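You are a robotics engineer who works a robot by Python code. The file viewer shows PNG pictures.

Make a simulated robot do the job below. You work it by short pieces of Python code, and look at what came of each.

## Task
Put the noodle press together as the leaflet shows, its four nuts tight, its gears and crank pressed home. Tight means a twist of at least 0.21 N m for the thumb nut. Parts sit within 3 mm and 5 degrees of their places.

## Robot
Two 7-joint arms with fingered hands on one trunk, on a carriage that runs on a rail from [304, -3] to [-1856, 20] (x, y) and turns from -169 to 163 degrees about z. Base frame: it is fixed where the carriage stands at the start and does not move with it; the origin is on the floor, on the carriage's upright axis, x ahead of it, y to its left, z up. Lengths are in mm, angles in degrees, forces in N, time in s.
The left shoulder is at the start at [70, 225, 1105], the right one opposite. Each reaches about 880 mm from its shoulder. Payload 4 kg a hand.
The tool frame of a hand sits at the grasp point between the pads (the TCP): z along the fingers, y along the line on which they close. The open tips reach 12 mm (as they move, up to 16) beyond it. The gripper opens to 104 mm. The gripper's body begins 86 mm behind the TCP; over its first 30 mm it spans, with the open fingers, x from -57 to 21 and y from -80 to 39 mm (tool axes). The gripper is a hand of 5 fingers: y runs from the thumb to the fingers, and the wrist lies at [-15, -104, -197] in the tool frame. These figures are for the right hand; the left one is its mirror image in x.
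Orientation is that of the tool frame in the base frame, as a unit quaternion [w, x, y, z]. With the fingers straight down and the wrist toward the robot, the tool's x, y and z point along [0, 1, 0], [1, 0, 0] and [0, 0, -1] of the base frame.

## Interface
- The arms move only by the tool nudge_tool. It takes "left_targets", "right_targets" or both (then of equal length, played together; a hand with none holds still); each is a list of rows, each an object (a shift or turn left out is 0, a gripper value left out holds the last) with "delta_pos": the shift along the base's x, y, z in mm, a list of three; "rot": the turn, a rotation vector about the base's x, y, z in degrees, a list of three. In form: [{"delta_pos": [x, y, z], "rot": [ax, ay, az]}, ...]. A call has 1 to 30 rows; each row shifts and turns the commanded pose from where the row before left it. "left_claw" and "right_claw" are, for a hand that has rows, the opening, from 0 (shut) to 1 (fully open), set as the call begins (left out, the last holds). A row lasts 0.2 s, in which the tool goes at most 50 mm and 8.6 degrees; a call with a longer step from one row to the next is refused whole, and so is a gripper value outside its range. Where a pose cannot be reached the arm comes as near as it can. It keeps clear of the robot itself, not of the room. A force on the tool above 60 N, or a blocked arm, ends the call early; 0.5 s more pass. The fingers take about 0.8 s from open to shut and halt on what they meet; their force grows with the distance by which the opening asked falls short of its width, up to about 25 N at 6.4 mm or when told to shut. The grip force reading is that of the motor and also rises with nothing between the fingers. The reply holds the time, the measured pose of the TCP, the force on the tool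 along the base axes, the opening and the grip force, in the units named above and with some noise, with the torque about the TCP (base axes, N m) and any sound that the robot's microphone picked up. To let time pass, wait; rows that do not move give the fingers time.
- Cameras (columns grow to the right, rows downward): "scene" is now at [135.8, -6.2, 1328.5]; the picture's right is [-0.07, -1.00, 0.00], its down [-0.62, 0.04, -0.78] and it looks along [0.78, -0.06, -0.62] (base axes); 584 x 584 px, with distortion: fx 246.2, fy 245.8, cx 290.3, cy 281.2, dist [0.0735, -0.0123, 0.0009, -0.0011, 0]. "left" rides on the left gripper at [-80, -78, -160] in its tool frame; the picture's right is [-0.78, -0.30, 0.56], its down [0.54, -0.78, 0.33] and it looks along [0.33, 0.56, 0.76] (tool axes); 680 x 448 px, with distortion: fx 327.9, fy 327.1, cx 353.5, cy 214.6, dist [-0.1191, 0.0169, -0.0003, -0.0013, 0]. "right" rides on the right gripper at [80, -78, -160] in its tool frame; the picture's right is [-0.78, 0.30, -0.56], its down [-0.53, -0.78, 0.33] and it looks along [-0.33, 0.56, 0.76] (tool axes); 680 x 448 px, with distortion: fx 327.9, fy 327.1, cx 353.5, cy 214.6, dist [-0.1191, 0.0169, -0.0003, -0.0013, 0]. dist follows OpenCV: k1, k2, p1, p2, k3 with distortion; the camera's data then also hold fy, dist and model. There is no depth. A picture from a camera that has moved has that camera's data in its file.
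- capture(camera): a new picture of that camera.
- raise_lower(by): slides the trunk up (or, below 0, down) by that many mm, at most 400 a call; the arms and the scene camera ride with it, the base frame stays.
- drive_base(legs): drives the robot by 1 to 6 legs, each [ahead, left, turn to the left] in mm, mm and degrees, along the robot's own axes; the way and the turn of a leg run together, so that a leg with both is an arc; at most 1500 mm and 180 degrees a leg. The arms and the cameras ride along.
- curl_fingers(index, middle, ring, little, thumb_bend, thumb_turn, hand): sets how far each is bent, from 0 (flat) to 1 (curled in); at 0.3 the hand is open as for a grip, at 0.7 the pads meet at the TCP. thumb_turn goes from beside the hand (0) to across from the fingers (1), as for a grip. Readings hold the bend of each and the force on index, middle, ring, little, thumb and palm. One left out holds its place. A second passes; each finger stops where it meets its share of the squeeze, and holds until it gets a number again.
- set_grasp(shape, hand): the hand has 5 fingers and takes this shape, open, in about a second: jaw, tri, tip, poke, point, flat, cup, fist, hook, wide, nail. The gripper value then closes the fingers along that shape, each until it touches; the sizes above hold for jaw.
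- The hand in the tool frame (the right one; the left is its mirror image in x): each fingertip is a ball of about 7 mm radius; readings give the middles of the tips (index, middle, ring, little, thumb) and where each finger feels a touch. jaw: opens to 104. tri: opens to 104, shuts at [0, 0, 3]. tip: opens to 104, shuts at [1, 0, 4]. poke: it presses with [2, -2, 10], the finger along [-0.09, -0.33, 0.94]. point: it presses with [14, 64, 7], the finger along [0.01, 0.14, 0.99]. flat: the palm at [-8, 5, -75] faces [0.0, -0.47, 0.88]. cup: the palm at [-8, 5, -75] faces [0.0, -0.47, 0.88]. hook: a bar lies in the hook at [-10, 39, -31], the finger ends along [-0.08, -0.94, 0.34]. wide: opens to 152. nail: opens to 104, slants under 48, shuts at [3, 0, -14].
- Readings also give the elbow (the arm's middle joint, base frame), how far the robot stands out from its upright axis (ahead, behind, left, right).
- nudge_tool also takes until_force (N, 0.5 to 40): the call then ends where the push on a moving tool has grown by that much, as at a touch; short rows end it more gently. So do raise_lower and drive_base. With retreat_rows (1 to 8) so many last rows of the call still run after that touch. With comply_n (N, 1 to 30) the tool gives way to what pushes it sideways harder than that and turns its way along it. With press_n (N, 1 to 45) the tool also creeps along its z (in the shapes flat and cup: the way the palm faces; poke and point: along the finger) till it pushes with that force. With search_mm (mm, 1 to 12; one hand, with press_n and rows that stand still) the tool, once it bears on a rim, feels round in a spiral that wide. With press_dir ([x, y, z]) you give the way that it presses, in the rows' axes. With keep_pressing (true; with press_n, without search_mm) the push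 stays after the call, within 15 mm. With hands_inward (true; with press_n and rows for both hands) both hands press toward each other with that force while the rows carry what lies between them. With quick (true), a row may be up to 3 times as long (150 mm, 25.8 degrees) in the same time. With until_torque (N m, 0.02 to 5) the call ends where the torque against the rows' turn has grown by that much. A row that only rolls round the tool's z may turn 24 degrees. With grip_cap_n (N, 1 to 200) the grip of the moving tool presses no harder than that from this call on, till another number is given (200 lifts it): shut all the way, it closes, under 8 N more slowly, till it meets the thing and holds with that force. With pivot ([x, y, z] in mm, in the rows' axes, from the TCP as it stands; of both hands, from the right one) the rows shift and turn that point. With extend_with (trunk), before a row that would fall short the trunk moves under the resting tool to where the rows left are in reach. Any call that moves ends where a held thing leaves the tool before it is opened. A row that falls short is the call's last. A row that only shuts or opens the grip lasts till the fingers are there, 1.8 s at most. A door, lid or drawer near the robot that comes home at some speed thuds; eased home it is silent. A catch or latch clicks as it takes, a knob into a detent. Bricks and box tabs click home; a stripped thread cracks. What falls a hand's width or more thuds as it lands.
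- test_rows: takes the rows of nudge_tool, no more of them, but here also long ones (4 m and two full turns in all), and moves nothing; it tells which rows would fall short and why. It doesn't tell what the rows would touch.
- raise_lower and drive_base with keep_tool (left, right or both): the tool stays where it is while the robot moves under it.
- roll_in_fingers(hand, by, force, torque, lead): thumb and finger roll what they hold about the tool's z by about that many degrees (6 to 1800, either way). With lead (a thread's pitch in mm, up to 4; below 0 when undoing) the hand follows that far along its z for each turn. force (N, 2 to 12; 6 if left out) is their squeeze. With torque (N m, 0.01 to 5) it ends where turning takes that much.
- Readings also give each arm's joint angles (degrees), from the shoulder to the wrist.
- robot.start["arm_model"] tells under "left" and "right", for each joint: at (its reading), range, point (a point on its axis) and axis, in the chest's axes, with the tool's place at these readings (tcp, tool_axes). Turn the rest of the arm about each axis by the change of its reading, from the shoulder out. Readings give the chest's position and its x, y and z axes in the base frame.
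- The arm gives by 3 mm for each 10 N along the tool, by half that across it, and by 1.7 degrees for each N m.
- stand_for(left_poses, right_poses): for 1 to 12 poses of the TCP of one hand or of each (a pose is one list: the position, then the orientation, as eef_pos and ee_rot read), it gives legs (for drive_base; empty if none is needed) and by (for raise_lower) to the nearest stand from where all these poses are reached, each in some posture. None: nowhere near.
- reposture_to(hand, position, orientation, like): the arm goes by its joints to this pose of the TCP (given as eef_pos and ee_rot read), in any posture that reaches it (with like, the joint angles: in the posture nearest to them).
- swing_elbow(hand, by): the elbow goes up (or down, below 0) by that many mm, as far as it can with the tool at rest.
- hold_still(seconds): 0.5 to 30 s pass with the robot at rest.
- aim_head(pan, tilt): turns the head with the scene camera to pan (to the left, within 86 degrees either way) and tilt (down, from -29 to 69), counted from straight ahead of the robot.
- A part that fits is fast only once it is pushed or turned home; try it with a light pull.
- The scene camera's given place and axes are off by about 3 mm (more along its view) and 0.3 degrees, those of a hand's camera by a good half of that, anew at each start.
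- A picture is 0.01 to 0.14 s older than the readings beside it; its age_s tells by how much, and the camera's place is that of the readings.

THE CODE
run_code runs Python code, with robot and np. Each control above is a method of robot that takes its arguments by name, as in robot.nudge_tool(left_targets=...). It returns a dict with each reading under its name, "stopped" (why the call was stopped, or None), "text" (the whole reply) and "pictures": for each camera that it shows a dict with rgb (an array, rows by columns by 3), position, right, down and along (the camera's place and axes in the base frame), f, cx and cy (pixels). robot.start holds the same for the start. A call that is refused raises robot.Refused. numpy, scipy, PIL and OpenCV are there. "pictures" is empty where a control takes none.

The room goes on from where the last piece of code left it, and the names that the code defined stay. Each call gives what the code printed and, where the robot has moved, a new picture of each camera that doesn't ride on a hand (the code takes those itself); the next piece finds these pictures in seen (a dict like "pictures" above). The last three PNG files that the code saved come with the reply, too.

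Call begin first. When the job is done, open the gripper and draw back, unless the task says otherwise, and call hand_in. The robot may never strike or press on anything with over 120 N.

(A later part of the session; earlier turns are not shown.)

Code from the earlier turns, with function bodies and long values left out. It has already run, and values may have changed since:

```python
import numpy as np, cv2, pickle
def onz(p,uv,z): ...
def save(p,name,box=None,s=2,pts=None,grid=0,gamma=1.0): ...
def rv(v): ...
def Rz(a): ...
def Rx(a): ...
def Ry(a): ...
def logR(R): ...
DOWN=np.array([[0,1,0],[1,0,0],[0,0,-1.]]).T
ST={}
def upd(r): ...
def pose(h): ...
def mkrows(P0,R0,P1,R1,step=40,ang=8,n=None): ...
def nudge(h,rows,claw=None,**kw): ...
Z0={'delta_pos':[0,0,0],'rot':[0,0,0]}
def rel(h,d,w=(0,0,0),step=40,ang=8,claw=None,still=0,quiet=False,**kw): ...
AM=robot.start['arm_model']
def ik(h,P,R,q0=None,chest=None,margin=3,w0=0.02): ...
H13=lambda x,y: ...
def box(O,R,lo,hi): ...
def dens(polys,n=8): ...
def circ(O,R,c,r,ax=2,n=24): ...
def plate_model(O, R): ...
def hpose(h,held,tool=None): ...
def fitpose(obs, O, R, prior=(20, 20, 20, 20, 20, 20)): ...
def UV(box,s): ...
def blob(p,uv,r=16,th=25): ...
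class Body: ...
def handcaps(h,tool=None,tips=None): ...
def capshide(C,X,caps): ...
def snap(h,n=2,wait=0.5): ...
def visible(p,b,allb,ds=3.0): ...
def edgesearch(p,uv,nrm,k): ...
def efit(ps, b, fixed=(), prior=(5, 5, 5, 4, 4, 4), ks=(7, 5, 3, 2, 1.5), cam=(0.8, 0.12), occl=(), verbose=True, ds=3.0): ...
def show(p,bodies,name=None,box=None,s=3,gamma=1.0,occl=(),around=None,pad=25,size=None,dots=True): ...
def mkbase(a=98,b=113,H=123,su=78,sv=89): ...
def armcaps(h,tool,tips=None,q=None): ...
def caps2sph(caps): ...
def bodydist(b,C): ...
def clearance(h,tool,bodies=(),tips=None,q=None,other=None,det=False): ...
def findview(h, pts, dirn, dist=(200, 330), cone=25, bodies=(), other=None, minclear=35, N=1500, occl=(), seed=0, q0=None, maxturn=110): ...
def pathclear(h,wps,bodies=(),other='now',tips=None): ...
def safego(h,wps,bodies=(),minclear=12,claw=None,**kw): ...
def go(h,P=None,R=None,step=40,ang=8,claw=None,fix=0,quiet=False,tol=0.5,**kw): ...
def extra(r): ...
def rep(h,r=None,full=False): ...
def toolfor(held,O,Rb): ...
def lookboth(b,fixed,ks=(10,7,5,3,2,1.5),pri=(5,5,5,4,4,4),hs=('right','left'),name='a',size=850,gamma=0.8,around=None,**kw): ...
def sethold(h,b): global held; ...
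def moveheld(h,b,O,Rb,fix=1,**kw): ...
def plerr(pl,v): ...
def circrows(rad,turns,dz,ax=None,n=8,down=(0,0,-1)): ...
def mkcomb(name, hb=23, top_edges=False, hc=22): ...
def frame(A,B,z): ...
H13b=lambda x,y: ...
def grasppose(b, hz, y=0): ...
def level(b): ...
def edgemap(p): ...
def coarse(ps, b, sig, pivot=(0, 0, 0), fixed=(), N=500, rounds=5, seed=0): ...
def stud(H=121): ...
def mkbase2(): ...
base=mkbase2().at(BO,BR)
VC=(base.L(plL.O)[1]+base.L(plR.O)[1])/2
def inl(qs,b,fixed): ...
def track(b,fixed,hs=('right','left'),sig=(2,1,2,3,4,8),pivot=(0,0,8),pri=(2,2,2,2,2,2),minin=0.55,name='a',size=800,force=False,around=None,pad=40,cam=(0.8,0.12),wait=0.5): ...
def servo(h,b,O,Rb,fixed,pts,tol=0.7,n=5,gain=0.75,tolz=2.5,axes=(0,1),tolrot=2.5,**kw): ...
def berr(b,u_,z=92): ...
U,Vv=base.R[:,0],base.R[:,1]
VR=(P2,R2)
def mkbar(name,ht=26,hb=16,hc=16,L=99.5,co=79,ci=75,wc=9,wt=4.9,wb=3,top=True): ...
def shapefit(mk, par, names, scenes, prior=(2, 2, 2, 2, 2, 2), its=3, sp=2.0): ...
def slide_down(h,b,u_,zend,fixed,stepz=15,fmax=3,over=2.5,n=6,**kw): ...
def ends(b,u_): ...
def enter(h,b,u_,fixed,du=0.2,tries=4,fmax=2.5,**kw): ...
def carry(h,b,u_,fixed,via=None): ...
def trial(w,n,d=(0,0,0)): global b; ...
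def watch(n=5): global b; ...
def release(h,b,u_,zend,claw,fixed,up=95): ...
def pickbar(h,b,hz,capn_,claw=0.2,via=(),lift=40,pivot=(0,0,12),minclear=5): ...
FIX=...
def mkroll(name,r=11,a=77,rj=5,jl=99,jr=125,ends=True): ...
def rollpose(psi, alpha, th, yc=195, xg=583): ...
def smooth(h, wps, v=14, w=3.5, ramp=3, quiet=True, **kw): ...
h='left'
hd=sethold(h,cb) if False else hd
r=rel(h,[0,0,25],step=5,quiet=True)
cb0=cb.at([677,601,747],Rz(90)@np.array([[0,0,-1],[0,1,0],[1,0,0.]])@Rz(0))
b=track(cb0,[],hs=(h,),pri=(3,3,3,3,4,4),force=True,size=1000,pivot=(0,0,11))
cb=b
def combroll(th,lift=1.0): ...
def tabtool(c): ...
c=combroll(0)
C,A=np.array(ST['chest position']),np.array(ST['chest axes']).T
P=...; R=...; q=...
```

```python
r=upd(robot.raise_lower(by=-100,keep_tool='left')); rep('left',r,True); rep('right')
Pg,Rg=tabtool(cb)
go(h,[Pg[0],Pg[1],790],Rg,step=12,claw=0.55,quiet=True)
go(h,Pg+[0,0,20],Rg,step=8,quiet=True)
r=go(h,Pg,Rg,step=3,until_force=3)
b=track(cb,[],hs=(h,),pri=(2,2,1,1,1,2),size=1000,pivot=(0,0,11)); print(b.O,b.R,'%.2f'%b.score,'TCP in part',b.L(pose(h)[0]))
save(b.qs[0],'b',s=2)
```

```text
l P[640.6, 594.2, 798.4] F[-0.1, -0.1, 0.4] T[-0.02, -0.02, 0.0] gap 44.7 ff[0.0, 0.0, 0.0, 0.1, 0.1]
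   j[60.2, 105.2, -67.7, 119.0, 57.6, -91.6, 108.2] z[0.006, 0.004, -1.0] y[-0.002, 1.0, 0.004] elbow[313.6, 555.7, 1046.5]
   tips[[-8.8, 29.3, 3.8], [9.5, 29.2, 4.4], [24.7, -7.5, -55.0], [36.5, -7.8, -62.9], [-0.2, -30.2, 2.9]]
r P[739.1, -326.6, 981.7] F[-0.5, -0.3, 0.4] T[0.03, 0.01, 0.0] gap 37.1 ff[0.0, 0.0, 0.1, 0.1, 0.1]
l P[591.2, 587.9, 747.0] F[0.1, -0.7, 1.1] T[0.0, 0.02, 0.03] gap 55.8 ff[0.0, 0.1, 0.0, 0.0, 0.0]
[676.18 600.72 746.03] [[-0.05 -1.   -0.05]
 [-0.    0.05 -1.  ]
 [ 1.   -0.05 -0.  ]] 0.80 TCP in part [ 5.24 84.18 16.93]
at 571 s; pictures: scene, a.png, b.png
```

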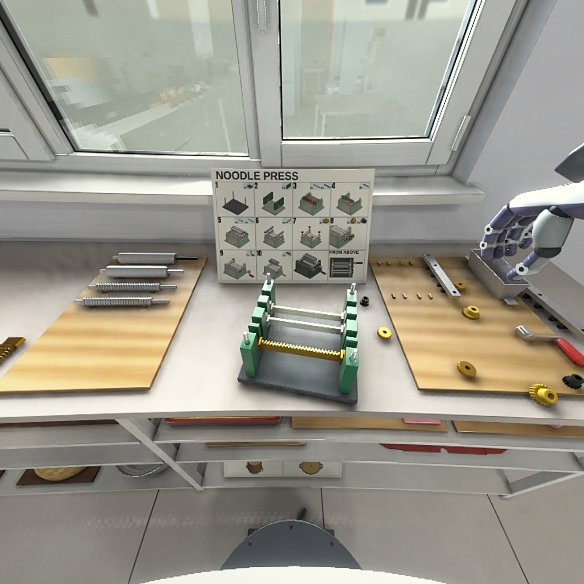

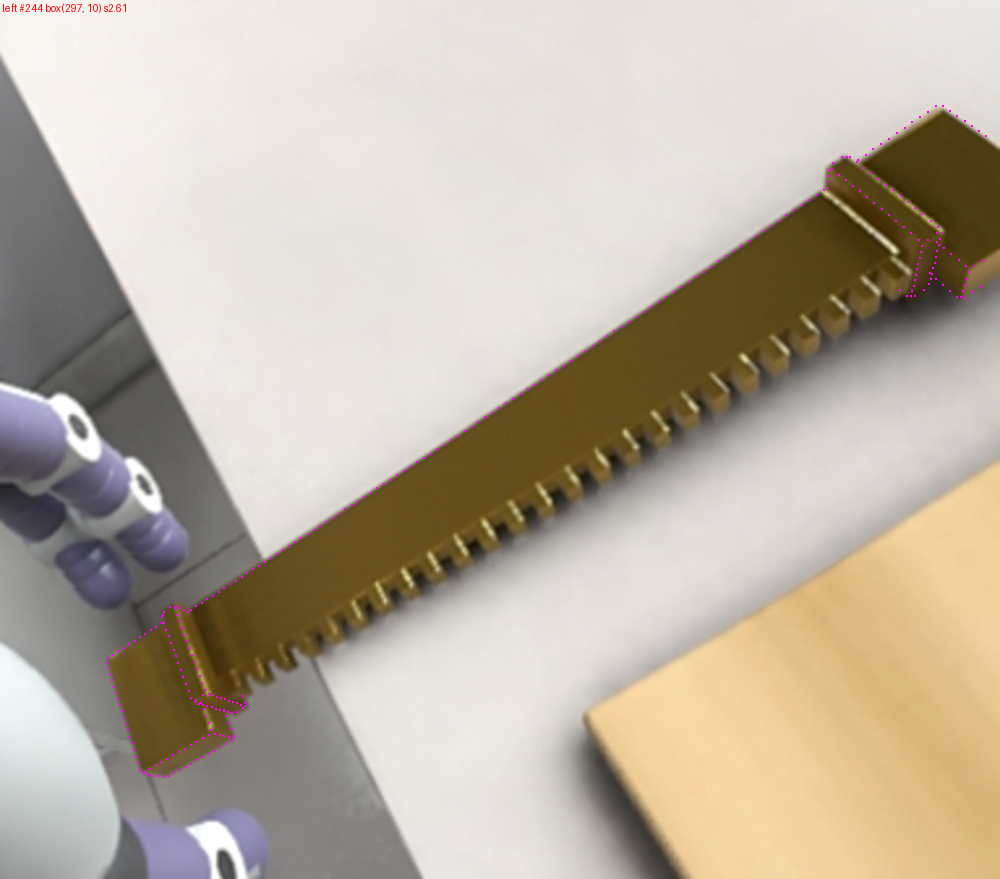

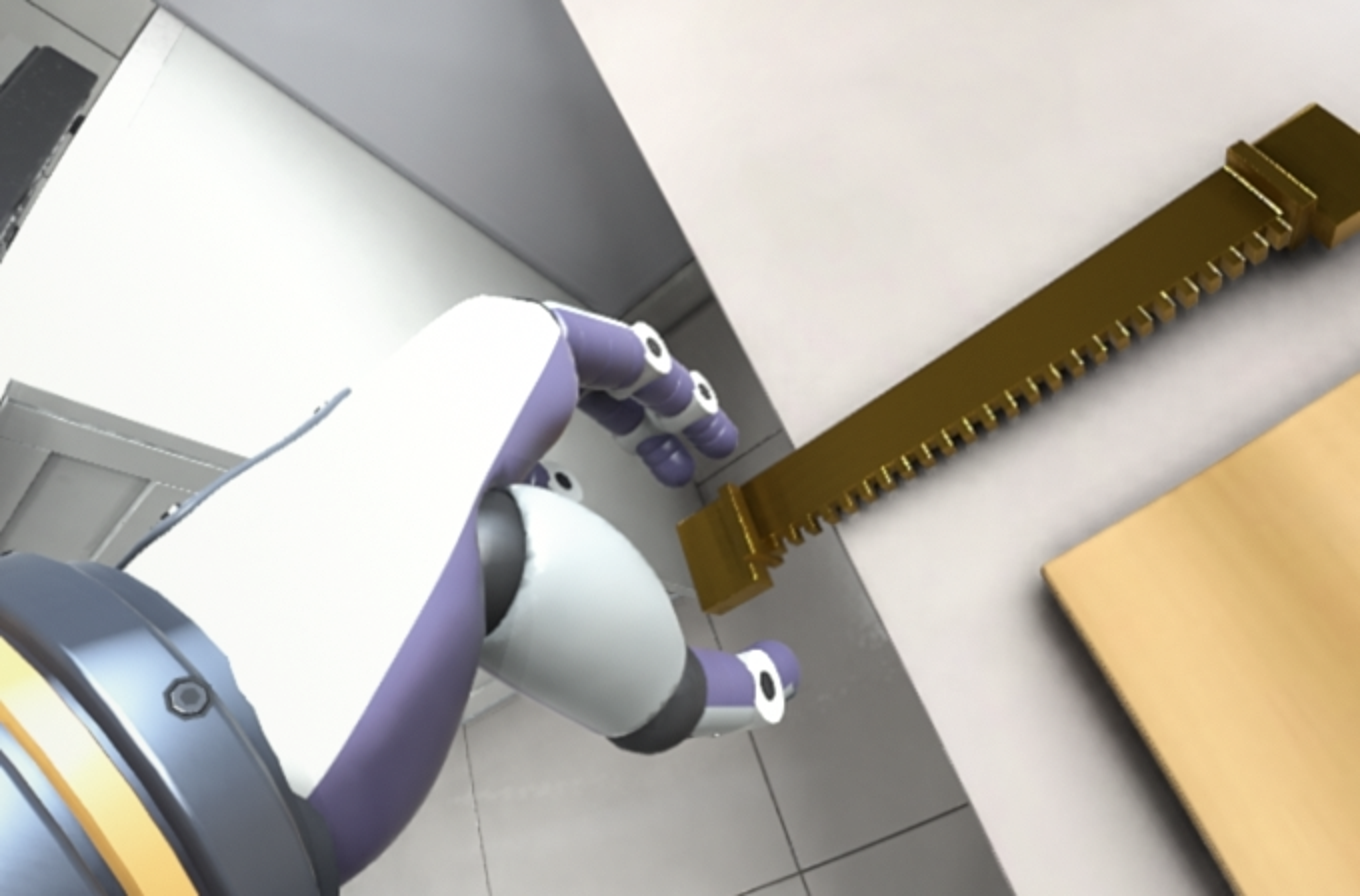

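```python
cb=b
Pg=cb.W([2.0,86.5,14.5]); go(h,Pg,cb.R@np.array([[0,1,0],[0,0,-1],[-1,0,0.]]).T,step=2,ang=1,quiet=True)
r=nudge(h,[Z0]*4,claw=0,grip_cap_n=14); rep(h,r,True)
hd=sethold(h,cb)
b=track(cb,[],hs=(h,),pri=(2,2,2,2,2,2),size=1000,pivot=(0,0,11)); print(b.O,b.R,'%.2f'%b.score,'TCP in part',b.L(pose(h)[0]))
cb=b; hd=sethold(h,cb)
P0,R0=pose(h); rows=[]; Pp,Rp=P0,R0
def rollrows(ths):
    Pp,Rp=pose(h); rows=[]
    for th in ths:
        c=combroll(th,1.5); P,R=toolfor(hd,c.O,c.R); rows+=mkrows(Pp,Rp,P,R,n=1); Pp,Rp=P,R
    return rows
rows=rollrows(np.arange(2,46,3.)); print(robot.test_rows(left_targets=rows)['text'][:300])
r=nudge(h,rows,until_force=6); rep(h,r,True)
b=track(cb.at(*hpose(h,hd)),[],hs=(h,),pri=(2,2,2,3,3,3),size=1000,pivot=(0,87,14),force=True); print(b.O,b.R,'%.2f'%b.score,'TCP in part',b.L(pose(h)[0]))
```

```text
l P[588.0, 593.2, 744.6] F[0.7, -0.4, 0.4] T[0.02, 0.0, -0.02] gap 24.7 ff[5.9, 7.1, 0.0, 0.0, 13.2]
   j[57.0, 114.3, -80.6, 126.6, 49.4, -75.2, 116.2] z[0.052, 0.007, -0.999] y[0.048, 0.999, 0.009] elbow[271.4, 539.6, 1075.1]
   tips[[-8.2, 18.5, 4.7], [8.7, 18.7, 4.5], [24.3, -5.8, -64.2], [35.8, -5.6, -68.3], [-0.3, -21.8, 3.1]]
[675.92 600.18 746.16] [[-0.06 -1.   -0.05]
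 [ 0.01  0.05 -1.  ]
 [ 1.   -0.06  0.  ]] 0.79 TCP in part [ 3.55 87.4  11.39]
every row is in reach
left fingertips at the last pose, as now bent (base frame): [[598.0, 611.0, 739.0], [580.0, 612.0, 739.0], [566.0, 643.0, 806.0], [554.0, 647.0, 810.0], [588.0, 583.0, 768.0]]
l P[588.7, 602.0, 753.8] F[0.1, 0.4, -0.4] T[0.02, -0.06, -0.05] gap 24.1 ff[6.3, 7.0, 0.0, 0.0, 12.6]
   j[62.5, 109.5, -79.2, 91.8, 104.7, -77.2, 68.0] z[-0.039, -0.685, -0.727] y[0.032, 0.727, -0.686] elbow[289.6, 548.2, 1052.0]
   tips[[-7.4, 17.3, 2.9], [8.7, 18.7, 4.5], [24.7, -3.9, -66.7], [36.1, -5.9, -70.3], [-0.3, -21.8, 3.1]]
coarse [0.5 0.2 0.3 0.1 0.4 2.6]
inliers 0.71, after search 0.77
[676.7  606.97 745.94] [[ 0.   -1.   -0.03]
 [ 0.69  0.03 -0.72]
 [ 0.72 -0.02  0.69]] 0.77 TCP in part [ 1.68 87.67 11.96]
at 579 s; pictures: scene, a.png
```

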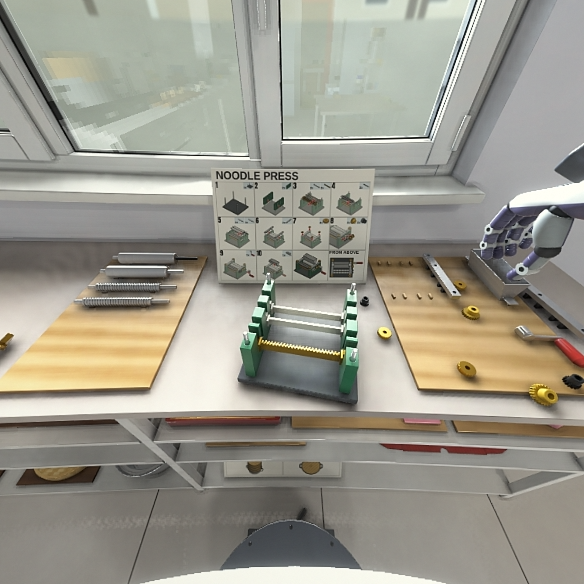

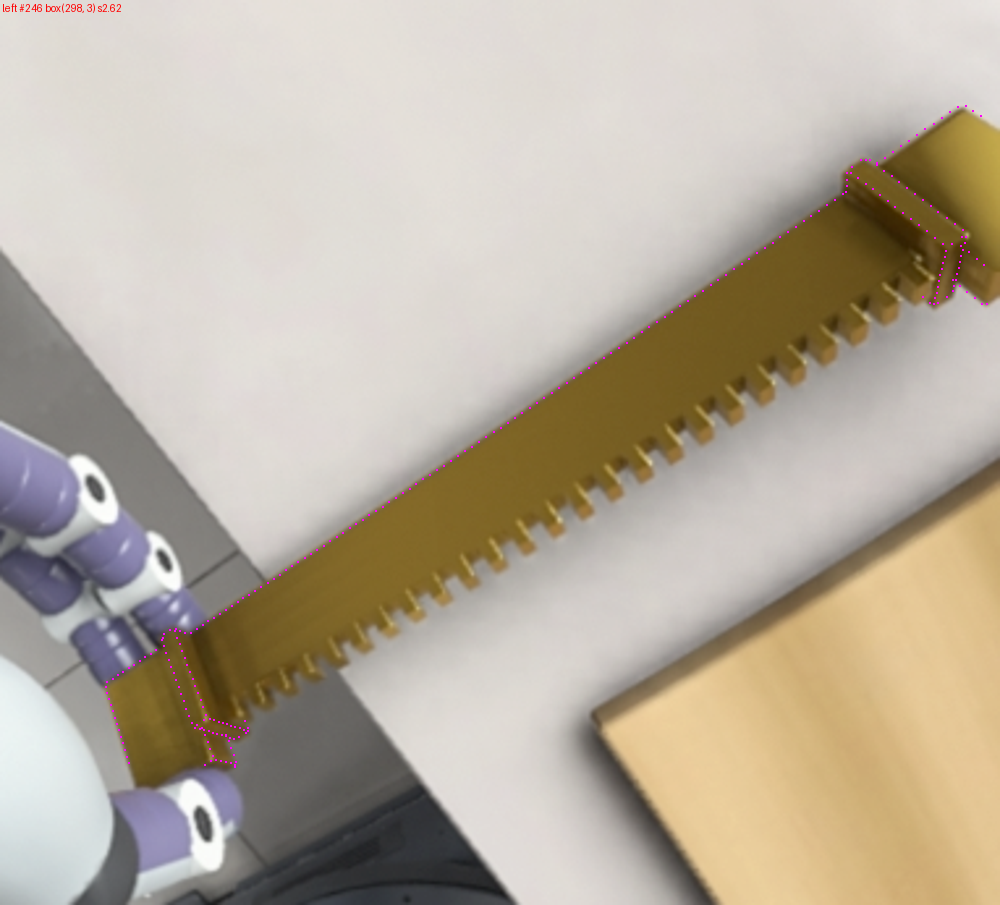

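```python
rows=rollrows(np.arange(47,89,3.)); print(robot.test_rows(left_targets=rows)['text'][:300])
r=nudge(h,rows,until_force=6); rep(h,r,True)
b=track(cb.at(*hpose(h,hd)),[],hs=(h,),pri=(2,2,2,3,3,3),size=1000,pivot=(0,87,14),force=True); print(b.O,b.R,'%.2f'%b.score,'TCP in part',b.L(pose(h)[0]))
print(b.W([[0,98.6,0],[0,-98.6,0]]))
```

```text
every row is in reach
left fingertips at the last pose, as now bent (base frame): [[596.0, 608.0, 738.0], [579.0, 609.0, 738.0], [567.0, 678.0, 765.0], [556.0, 684.0, 768.0], [588.0, 607.0, 778.0]]
l P[588.6, 612.5, 755.3] F[-0.1, 0.0, -1.0] T[-0.02, 0.01, 0.04] gap 24.0 ff[6.5, 7.3, 0.1, 0.0, 12.5]
   j[58.4, 87.1, -89.8, 41.5, 141.9, -108.3, 36.6] z[-0.052, -0.996, -0.078] y[0.001, 0.078, -0.997] elbow[403.4, 560.2, 982.7]
   tips[[-7.4, 17.3, 2.9], [8.7, 18.7, 4.5], [24.7, -3.9, -66.7], [36.1, -5.9, -70.3], [0.6, -21.8, 3.0]]
coarse [ 1.5 -0.3 -1.5  0.4  2.4  1.9]
inliers 0.43, after search 0.80
[676.38 609.9  741.35] [[ 0.03 -1.    0.01]
 [ 1.    0.03 -0.04]
 [ 0.04  0.01  1.  ]] 0.80 TCP in part [ 0.42 88.26 13.11]
[[577.83 612.79 742.39]
 [774.93 607.01 740.31]]
at 582 s; pictures: scene, a.png
```

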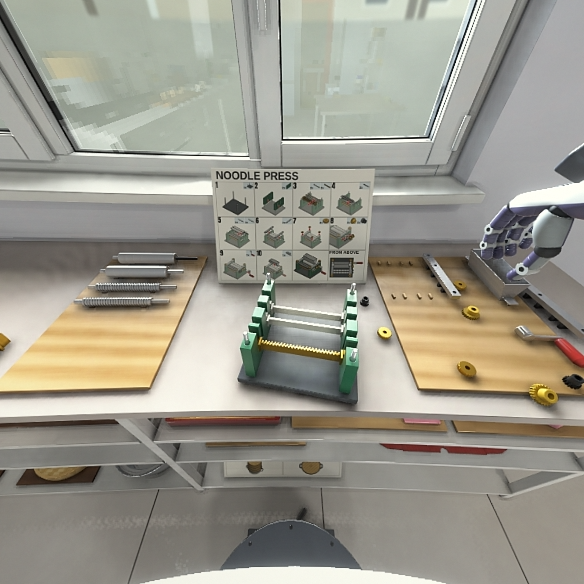

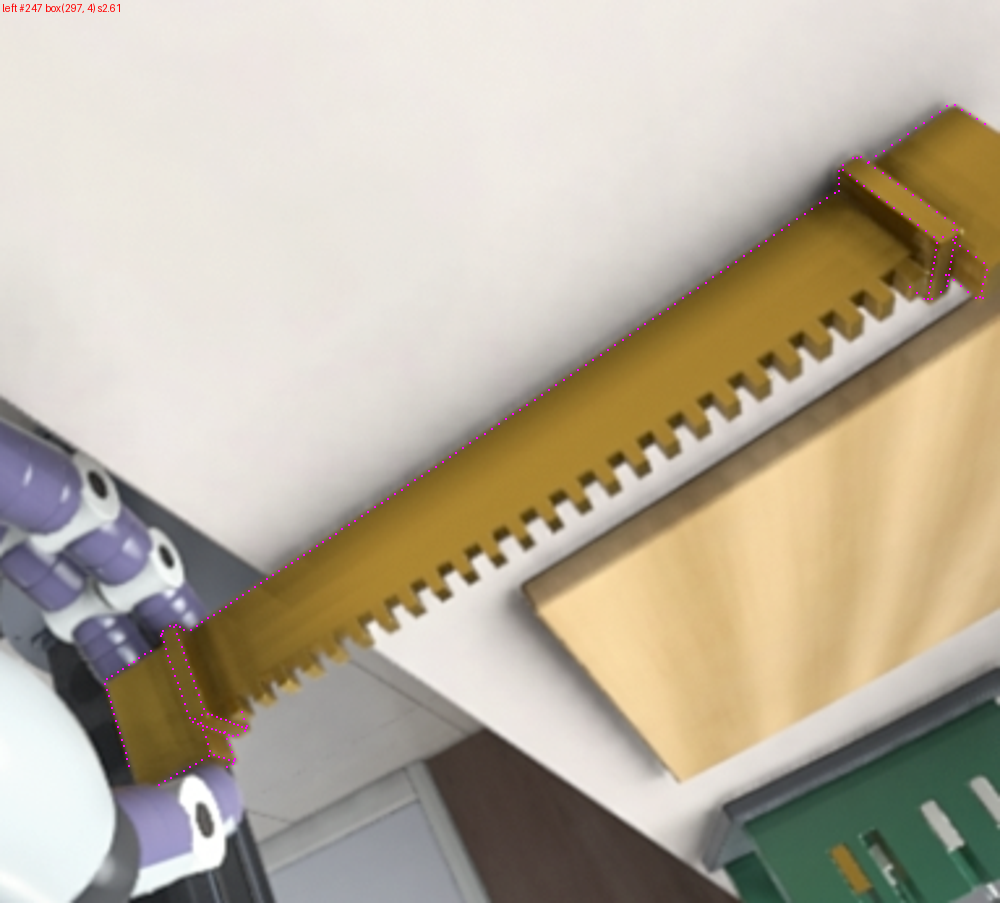

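```python
up=b
r=rel(h,[0,0,-1.5],step=1,still=2)
r=nudge(h,[Z0]*2,claw=0.30); r=nudge(h,[Z0]*2,claw=0.55); rep(h,r)
r=rel(h,[-45,0,0],step=5,until_force=3)
b=track(level(up) if False else up,[],hs=(h,),pri=(2,2,2,3,3,3),size=1000,pivot=(0,0,0)); print(b.O,b.R,'%.2f'%b.score)
up=b
```

```text
l P[589.1, 611.4, 754.6] F[0.6, 0.2, -1.1] T[-0.01, -0.03, 0.0] gap 24.0 ff[6.2, 7.4, 0.1, 0.1, 12.4]
l P[589.1, 611.3, 754.9] F[-0.1, 0.2, 0.3] T[0.01, 0.01, 0.0] gap 57.1 ff[0.0, 0.0, 0.0, 0.1, 0.1]
l P[544.6, 610.8, 754.4] F[-0.1, -0.4, -0.3] T[0.02, 0.0, -0.03] gap 57.4 ff[0.1, 0.1, 0.0, 0.1, 0.0]
[676.16 611.15 738.8 ] [[ 0.01 -1.   -0.01]
 [ 1.    0.01 -0.02]
 [ 0.02 -0.01  1.  ]] 0.88
at 588 s; pictures: scene, a.png
```

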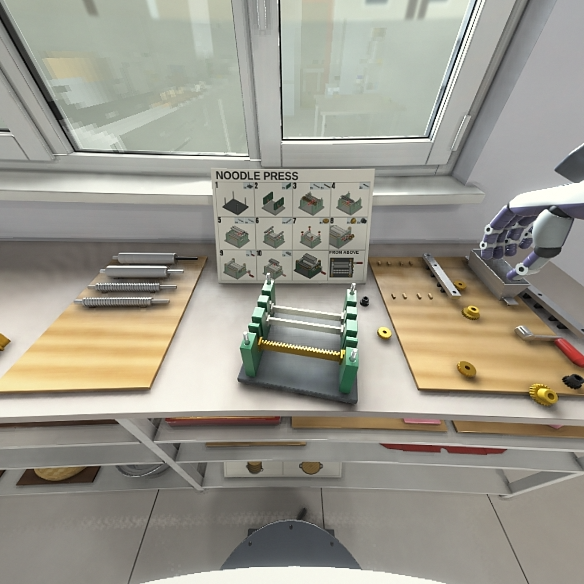

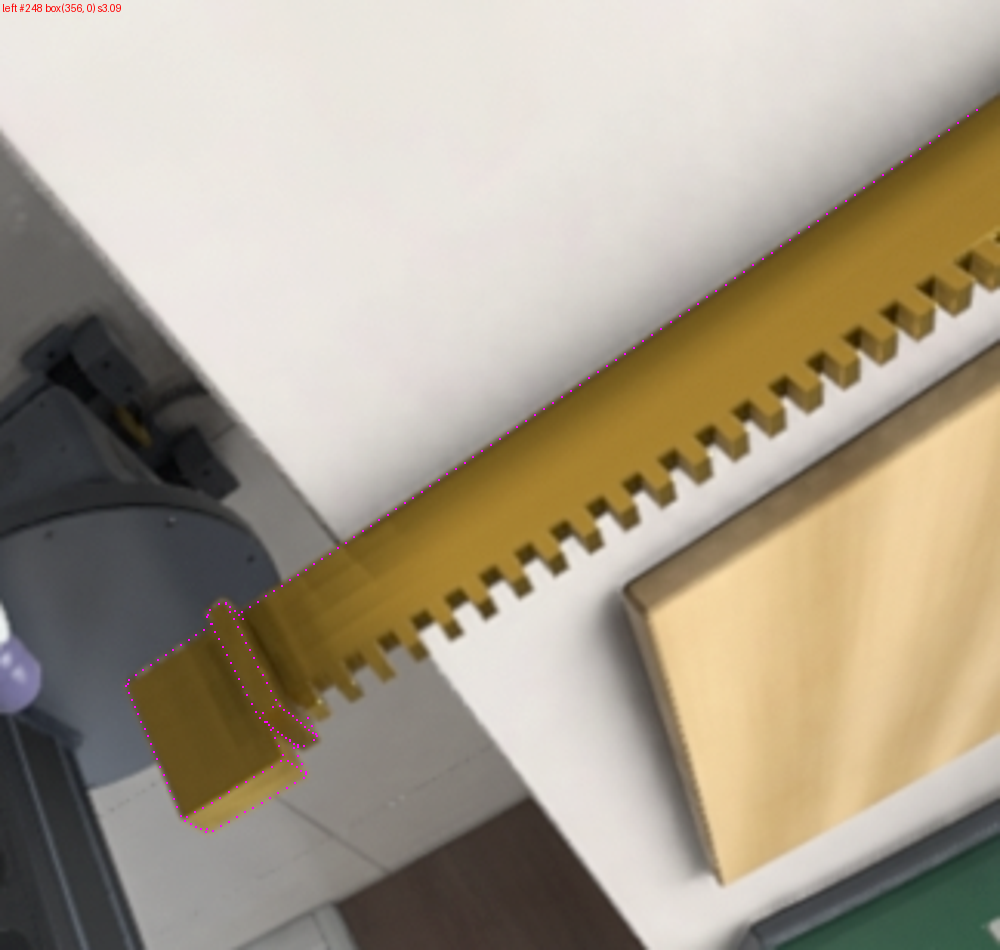

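```python
P,R=pose(h)
upb=level(up); upb=upb.at([676.3,611,741],upb.R)
safego(h,[(P+[0,0,70],R),([560,611,850],Rx(-45)@Rz(90)@DOWN),([620,611,850],Rz(90)@DOWN)],[upb],minclear=8,step=20,ang=5)
r=upd(robot.raise_lower(by=100,keep_tool='left')); rep('left',r,True); rep('right')
Pg,Rg=grasppose(upb,16)
go(h,Pg+[0,0,45],Rg,step=15,claw=0.2,quiet=True)
b=track(upb,[],hs=(h,),pri=(3,3,1,.1,.5,2),size=1000); print(b.O,logR(b.R),'%.2f'%b.score)
```

```text
path {'room': 55.6, 'comb': 14.1} ikerr 0.0 q [ 48. 113. -53. 118.  66. -88. 103.]
l P[620.0, 609.4, 850.8] F[0.1, 0.1, 0.4] T[0.0, -0.01, 0.01] gap 57.4 ff[0.0, 0.1, 0.1, 0.0, 0.0]
   j[37.7, 110.0, -61.2, 118.2, 57.2, -75.7, 115.5] z[0.006, -0.006, -1.0] y[0.0, 1.0, -0.006] elbow[319.3, 547.4, 1189.7]
   tips[[-8.8, 35.6, 4.2], [9.2, 35.8, 3.8], [24.7, -7.0, -55.1], [37.0, -7.3, -61.5], [-1.0, -37.0, 2.5]]
r P[738.1, -325.8, 1081.0] F[0.3, 0.5, -1.0] T[-0.03, 0.03, 0.0] gap 37.1 ff[0.1, 0.0, 0.0, 0.0, 0.1]
[675.18 607.62 741.02] [ 0.03 -0.03 88.58] 0.96
at 601 s; pictures: scene, a.png
```

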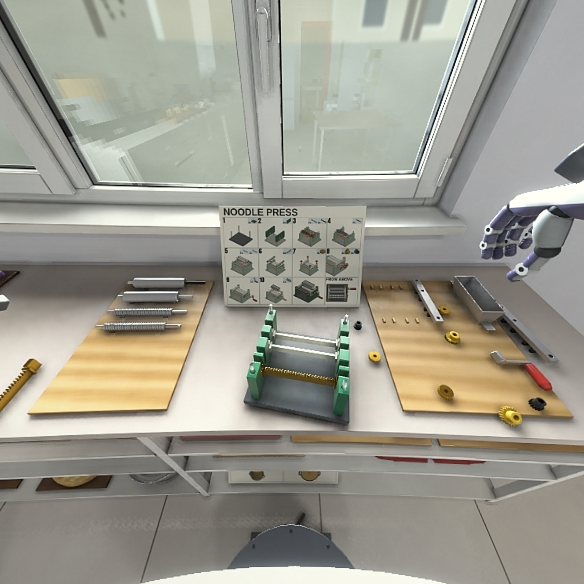

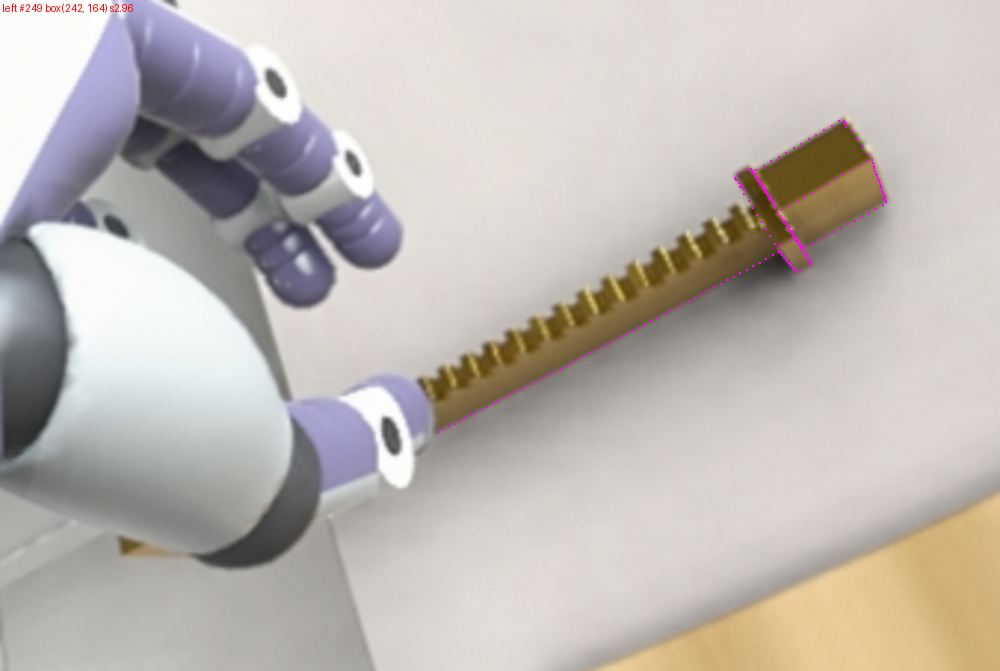

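```python
upb=level(b)
Pg,Rg=grasppose(upb,17)
go(h,Pg+[0,0,22],Rg,step=8,quiet=True)
b=track(upb,[],hs=(h,),pri=(2,2,.7,.1,.5,1),name=None); upb=level(b); print(upb.O,logR(upb.R),'%.2f'%b.score,'TCP in part',upb.L(pose(h)[0]))
Pg,Rg=grasppose(upb,17)
go(h,Pg+[0,0,14],Rg,step=4,quiet=True,until_force=3); print(upb.L(pose(h)[0]))
r=go(h,Pg,Rg,step=2.5,until_force=3); print(upb.L(pose(h)[0]))
r=nudge(h,[Z0]*4,claw=0,grip_cap_n=17); rep(h,r,True)
hd=sethold(h,upb); r=rel(h,[0,0,25],step=4,still=1)
b=track(upb.at(*hpose(h,hd)),[],hs=(h,),pri=(2,2,2,3,4,4),force=True,size=900,pivot=(0,0,12)); print('TCP in part',b.L(pose(h)[0]),logR(b.R),'%.2f'%b.score)
```

```text
[676.73 606.46 741.01] [ 0.    0.   88.58] 0.92 TCP in part [ 0.95  3.45 39.69]
[-0.75 -0.59 30.59]
l P[676.8, 607.1, 756.7] F[0.9, 0.0, 0.2] T[0.0, 0.05, 0.01] gap 19.8 ff[0.1, 0.1, 0.0, 0.0, 0.0]
[ 0.64 -0.06 15.69]
l P[676.7, 607.1, 756.7] F[-0.6, 0.3, -0.5] T[0.03, -0.02, 0.0] gap 0.7 ff[9.2, 6.1, 0.0, 0.0, 14.9]
   j[32.7, 92.1, -60.9, 105.5, 46.8, -76.6, 117.9] z[-0.004, 0.002, -1.0] y[0.026, 1.0, 0.002] elbow[382.8, 559.4, 1107.9]
   tips[[-9.0, 5.5, 4.0], [9.7, 6.2, 2.4], [24.9, -5.7, -64.5], [35.8, -6.6, -68.4], [0.1, -8.5, 2.8]]
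l P[677.7, 606.5, 782.5] F[0.0, 0.9, -2.5] T[-0.03, -0.01, -0.03] gap 0.7 ff[8.5, 7.3, 0.1, 0.0, 15.6]
coarse [-4.8  0.7 -2.   1.1  0.9 -4.6]
inliers 0.42, after search 0.84
TCP in part [ 4.15  0.45 18.37] [-2.92  0.4  82.32] 0.84
at 609 s; pictures: scene, a.png
```

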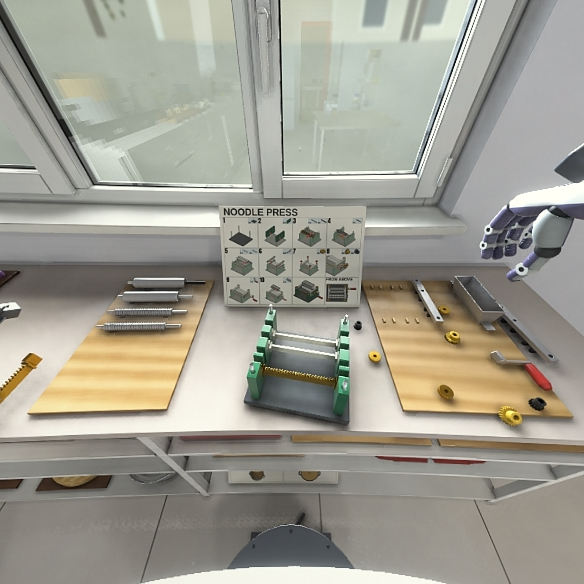

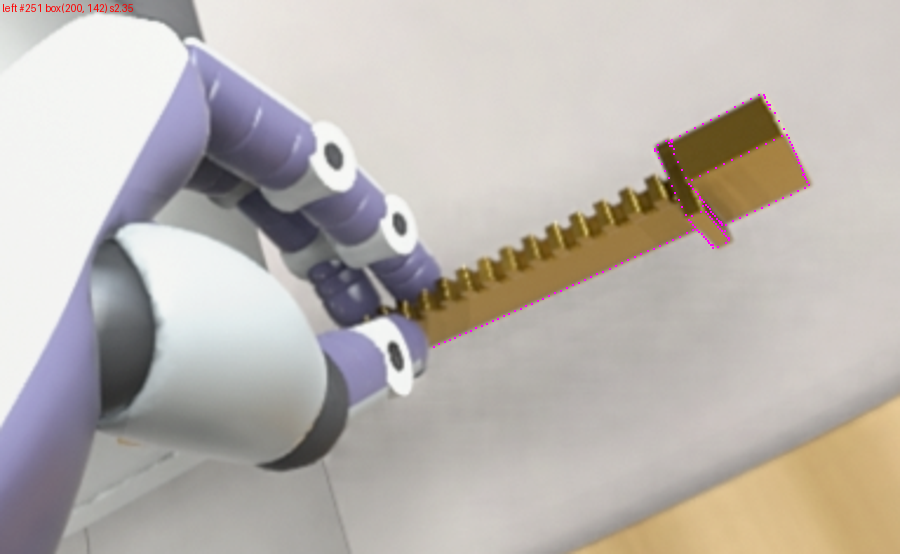

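```python
cb=b; hd=sethold(h,cb)
safego('right',[([820,-230,950],VR[1]),VR],FIX)
Rt=base.R@DOWN
wps=[([705,520,795],Rz(45)@DOWN),([745,400,800],Rz(-8)@DOWN)]
pathclear(h,wps,FIX)
r=smooth(h,wps,v=10,w=3); rep(h,r,True)
b=track(cb.at(*hpose(h,hd)),[],hs=(h,),pri=(2,2,2,3,4,4),force=True,size=900,pivot=(0,0,12)); print('TCP in part',b.L(pose(h)[0]),logR(b.R),'%.2f'%b.score)
```

```text
path {'base': 36.8, 'plate': 44.9} ikerr 0.0 q [  90.   30.  -92.   63.  114. -102.   36.]
path {'room': 30.5} ikerr 0.0 q [ 30.  94. -54. 121.  57. -35.  37.]
l P[745.1, 401.3, 799.8] F[0.5, 0.1, -2.1] T[-0.03, 0.01, -0.01] gap 0.9 ff[9.4, 6.2, 0.1, 0.0, 15.4]
   j[27.6, 94.4, -51.8, 120.5, 57.7, -34.3, 36.9] z[0.003, -0.0, -1.0] y[0.989, -0.145, 0.003] elbow[378.3, 562.8, 1123.1]
   tips[[-7.5, 4.9, 3.9], [9.3, 7.0, 3.8], [25.0, -4.1, -65.9], [36.6, -4.8, -71.0], [1.3, -8.9, 2.9]]
coarse [-1.4  0.7 -0.6 -0.8 -2.4  1.7]
inliers 0.84, after search 0.84
TCP in part [ 5.75 -0.56 20.44] [ -1.95   2.85 -12.23] 0.84
at 621 s; pictures: scene, a.png
```

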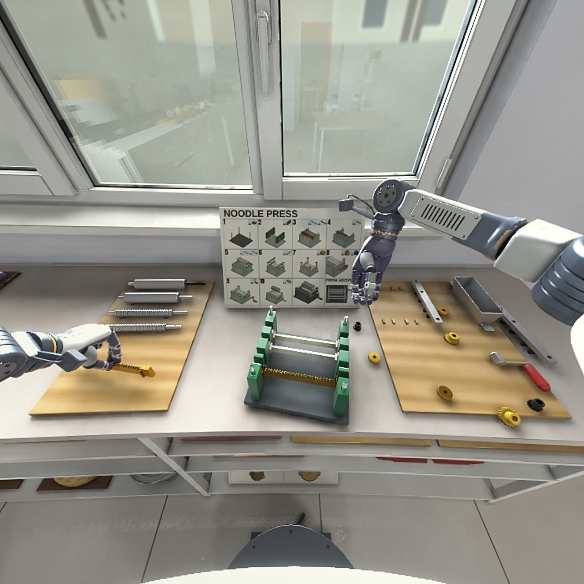

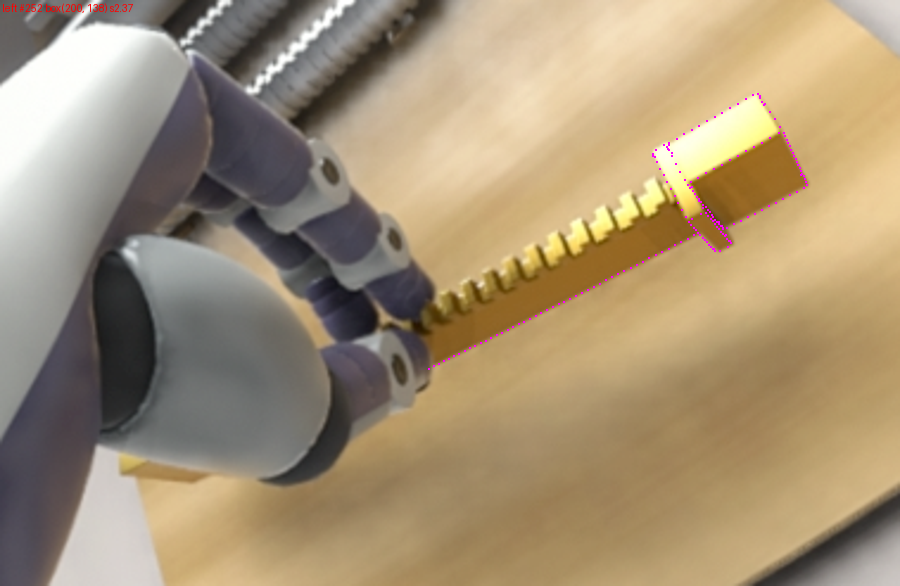

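```python
hd=(hd[0],hd[1]); cb=b.at(*hpose(h,hd))
Pt,Rt=toolfor(hd,base.W([-27,VC,108]),base.R)
wps=[(Pt+Vv*240+[0,0,5],Rt),(Pt,Rt)]
pathclear(h,wps,FIX)
r=smooth(h,wps,v=14,w=3); rep(h,r)
b=track(cb.at(*hpose(h,hd)),FIX,pri=(3,3,3,3,3,3),pivot=(0,0,14)); berr(b,-27); print('TCP in part',b.L(pose(h)[0]))
```

```text
path {'room': 56.8, 'plate': 23.8, 'base': 29.0, 'scraper': 56.2, 'comb': 52.3} ikerr 0.0 q [  69.   16.  -78.  127.   35. -112.   88.]
l P[719.8, -26.3, 883.1] F[-0.2, 0.1, -2.4] T[0.02, 0.02, -0.01] gap 0.3 ff[8.3, 5.8, 0.0, 0.0, 14.0]
coarse [ 3.  -0.2 -5.7 -3.   1.3 -0.1]
inliers 0.54, after search 0.93
ends [[2.2, -0.3, 10.6], [1.9, -0.6, 0.4]] rot [-3.3  1.6  0.1] inl 0.93
TCP in part [ 0.99 -1.07 26.95]
at 630 s; pictures: scene, a.png
```

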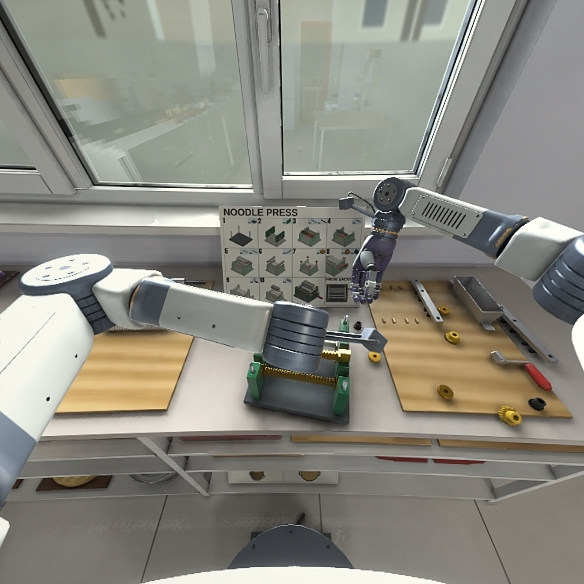

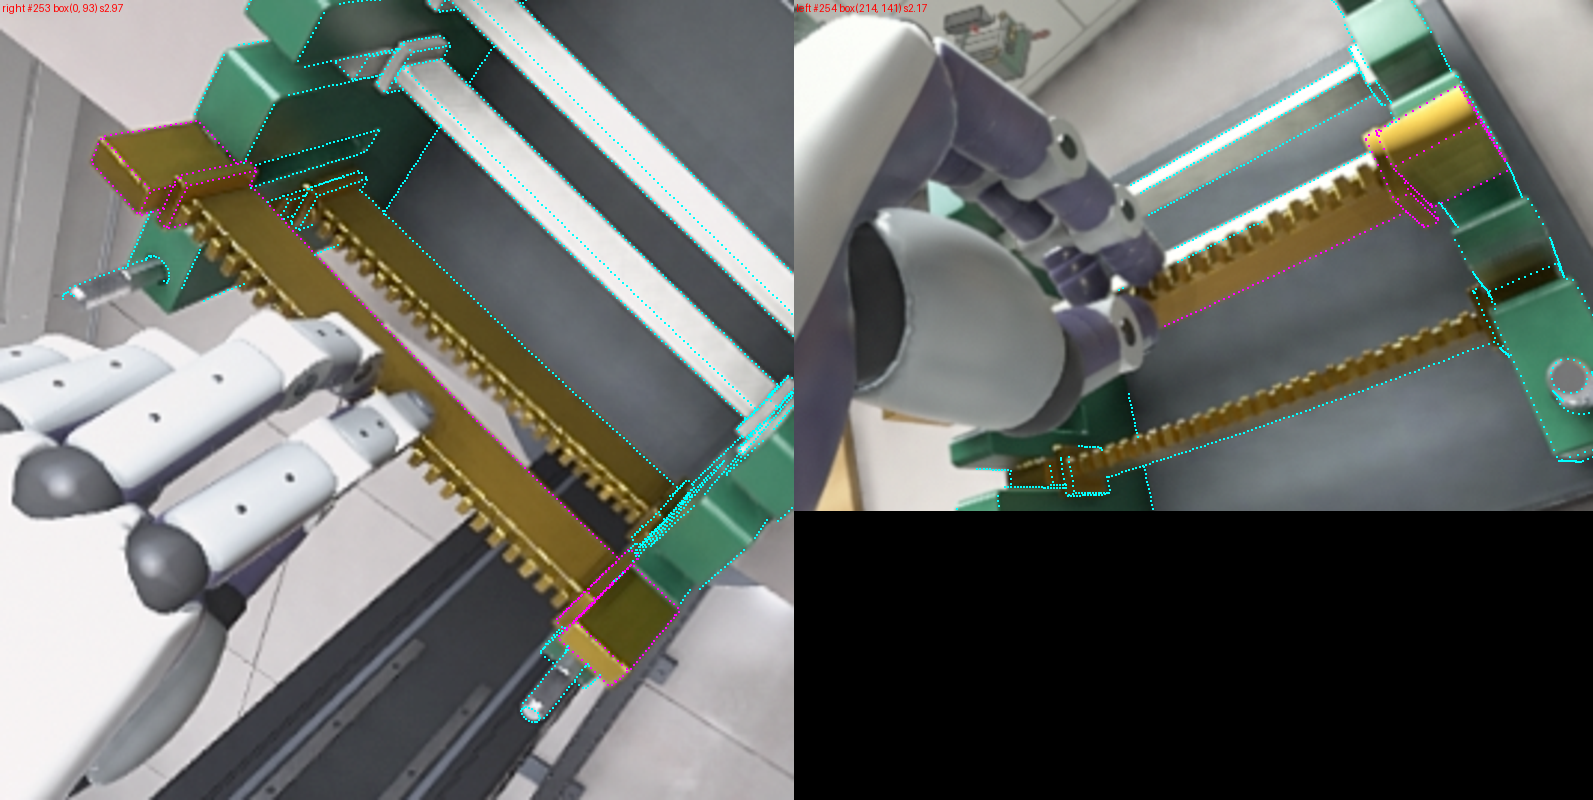

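```python
hd=sethold(h,b); P0,R0=pose(h)
P,R=toolfor(hd,base.W([-27,VC,92+3.0]),base.R@Ry(1.0))
r=rel(h,P-P0,logR(R@R0.T),step=2,ang=1.7,quiet=True)
b=track(b.at(*hpose(h,hd)),FIX,pri=(2,2,3,3,3,3),pivot=(0,0,22)); berr(b,-27); print('TCP in part',b.L(pose(h)[0])); rep(h)
e=ends(b,-27)
if np.abs(e[:,:2]).max()<1.4 and b.score>0.6:
    hd=sethold(h,b); d=-0.6*(U*e[:,0].mean()+Vv*e[:,1].mean())
    r=nudge(h,[{'delta_pos':(d+[0,0,-1.5]).tolist(),'rot':[0,0,0]}]+[{'delta_pos':[0,0,-2.5],'rot':[0,0,0]}]*5,until_force=2.5); rep(h,r)
    b=track(b.at(*hpose(h,hd)),FIX,pri=(2,2,3,3,3,3),pivot=(0,0,22)); berr(b,-27); print('TCP in part',b.L(pose(h)[0]))
```

```text
ends [[-1.3, -1.3, 5.6], [0.8, -1.4, -0.8]] rot [-2.1 -0.4 -0.7] inl 0.88
TCP in part [ 1.82 -2.2  28.64]
l P[717.1, -28.7, 881.7] F[-0.1, 0.1, -1.9] T[0.02, 0.02, 0.01] gap 0.2 ff[8.1, 5.6, 0.1, 0.1, 14.3]
at 632 s; pictures: scene, a.png
```

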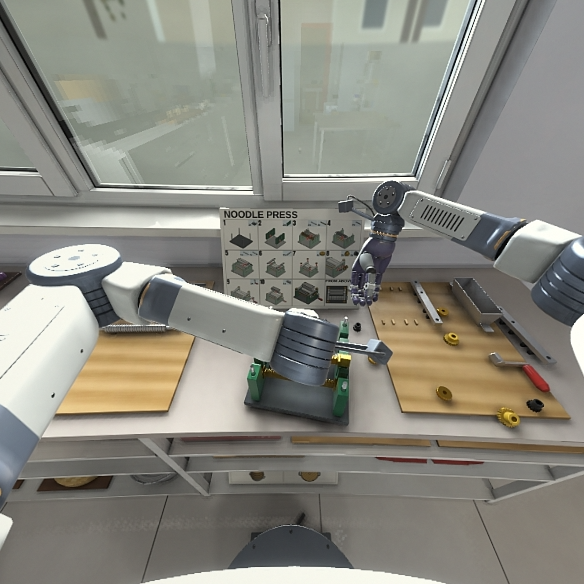

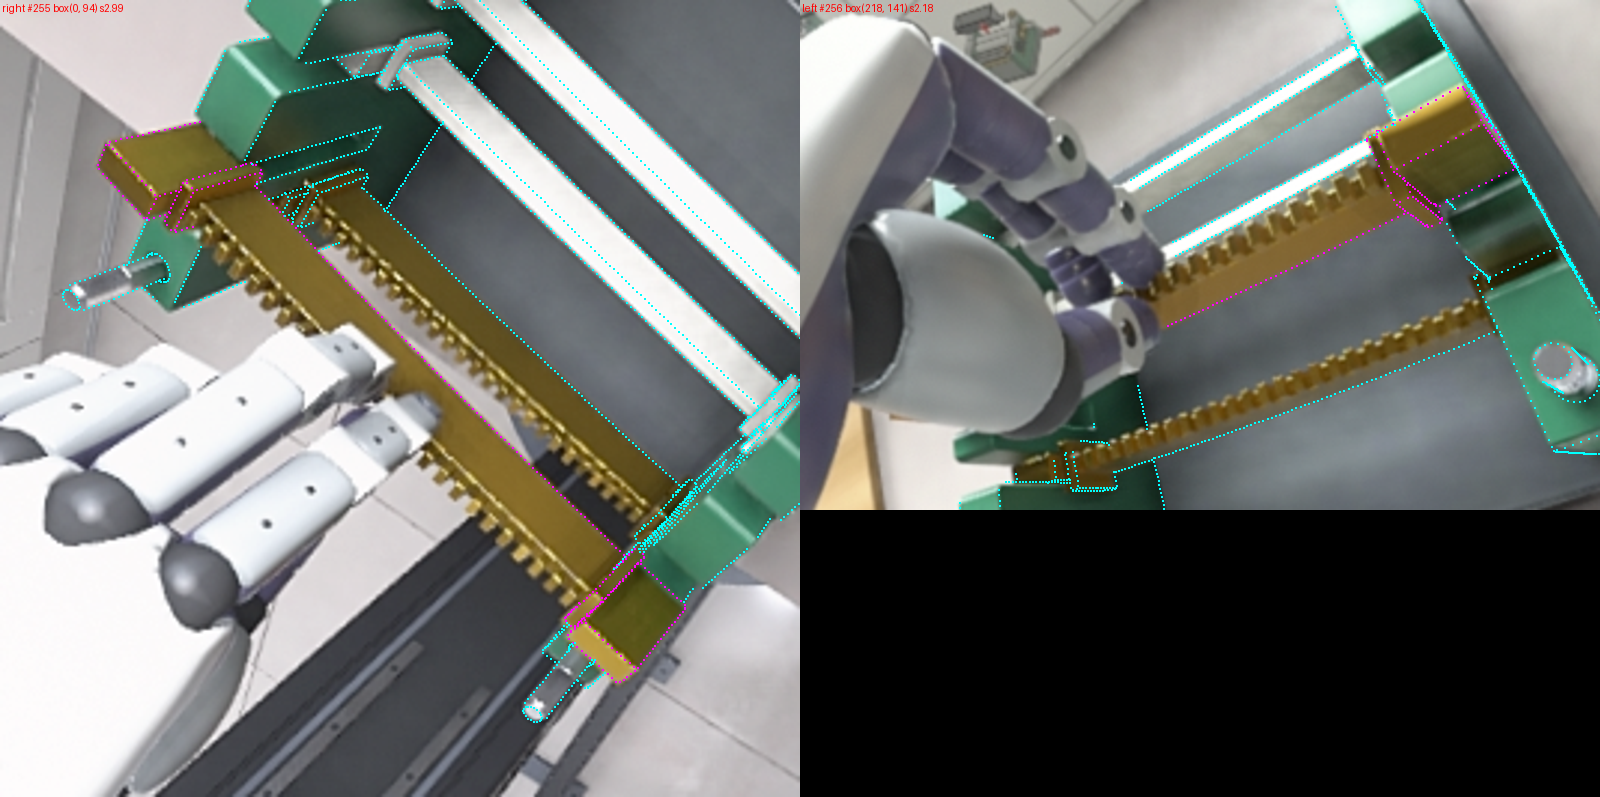

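```python
hd=sethold(h,b)
rows=[{'delta_pos':(Vv*1.1+U*0.3+[0,0,-0.5]).tolist(),'rot':[0,0,0.7]}]+[{'delta_pos':[0,0,-2.5],'rot':[0,0,0]}]*5
r=nudge(h,rows,until_force=3); rep(h,r)
b=track(b.at(*hpose(h,hd)),FIX,pri=(2,2,3,3,3,3),pivot=(0,0,22),wait=0); berr(b,-27); print('TCP in part',b.L(pose(h)[0]))
```

```text
l P[720.6, -27.4, 873.1] F[0.5, 0.4, 0.1] T[0.0, -0.01, -0.01] gap 0.0 ff[0.0, 0.1, 0.0, 0.1, 0.0]
   STOP=stopped in row 6 (left hand): the held thing left the tool; the commanded pose is now the measured one :: 
coarse [-4.8 -1.6 -7.  -0.1 -5.1 -2.8]
inliers 0.46, after search 0.58
ends [[-3.8, -0.9, -10.7], [1.6, -1.3, -20.3]] rot [-3.2 -7.4 -1.5] inl 0.58
TCP in part [10.51 -1.38 36.93]
at 633 s; pictures: scene, a.png
```

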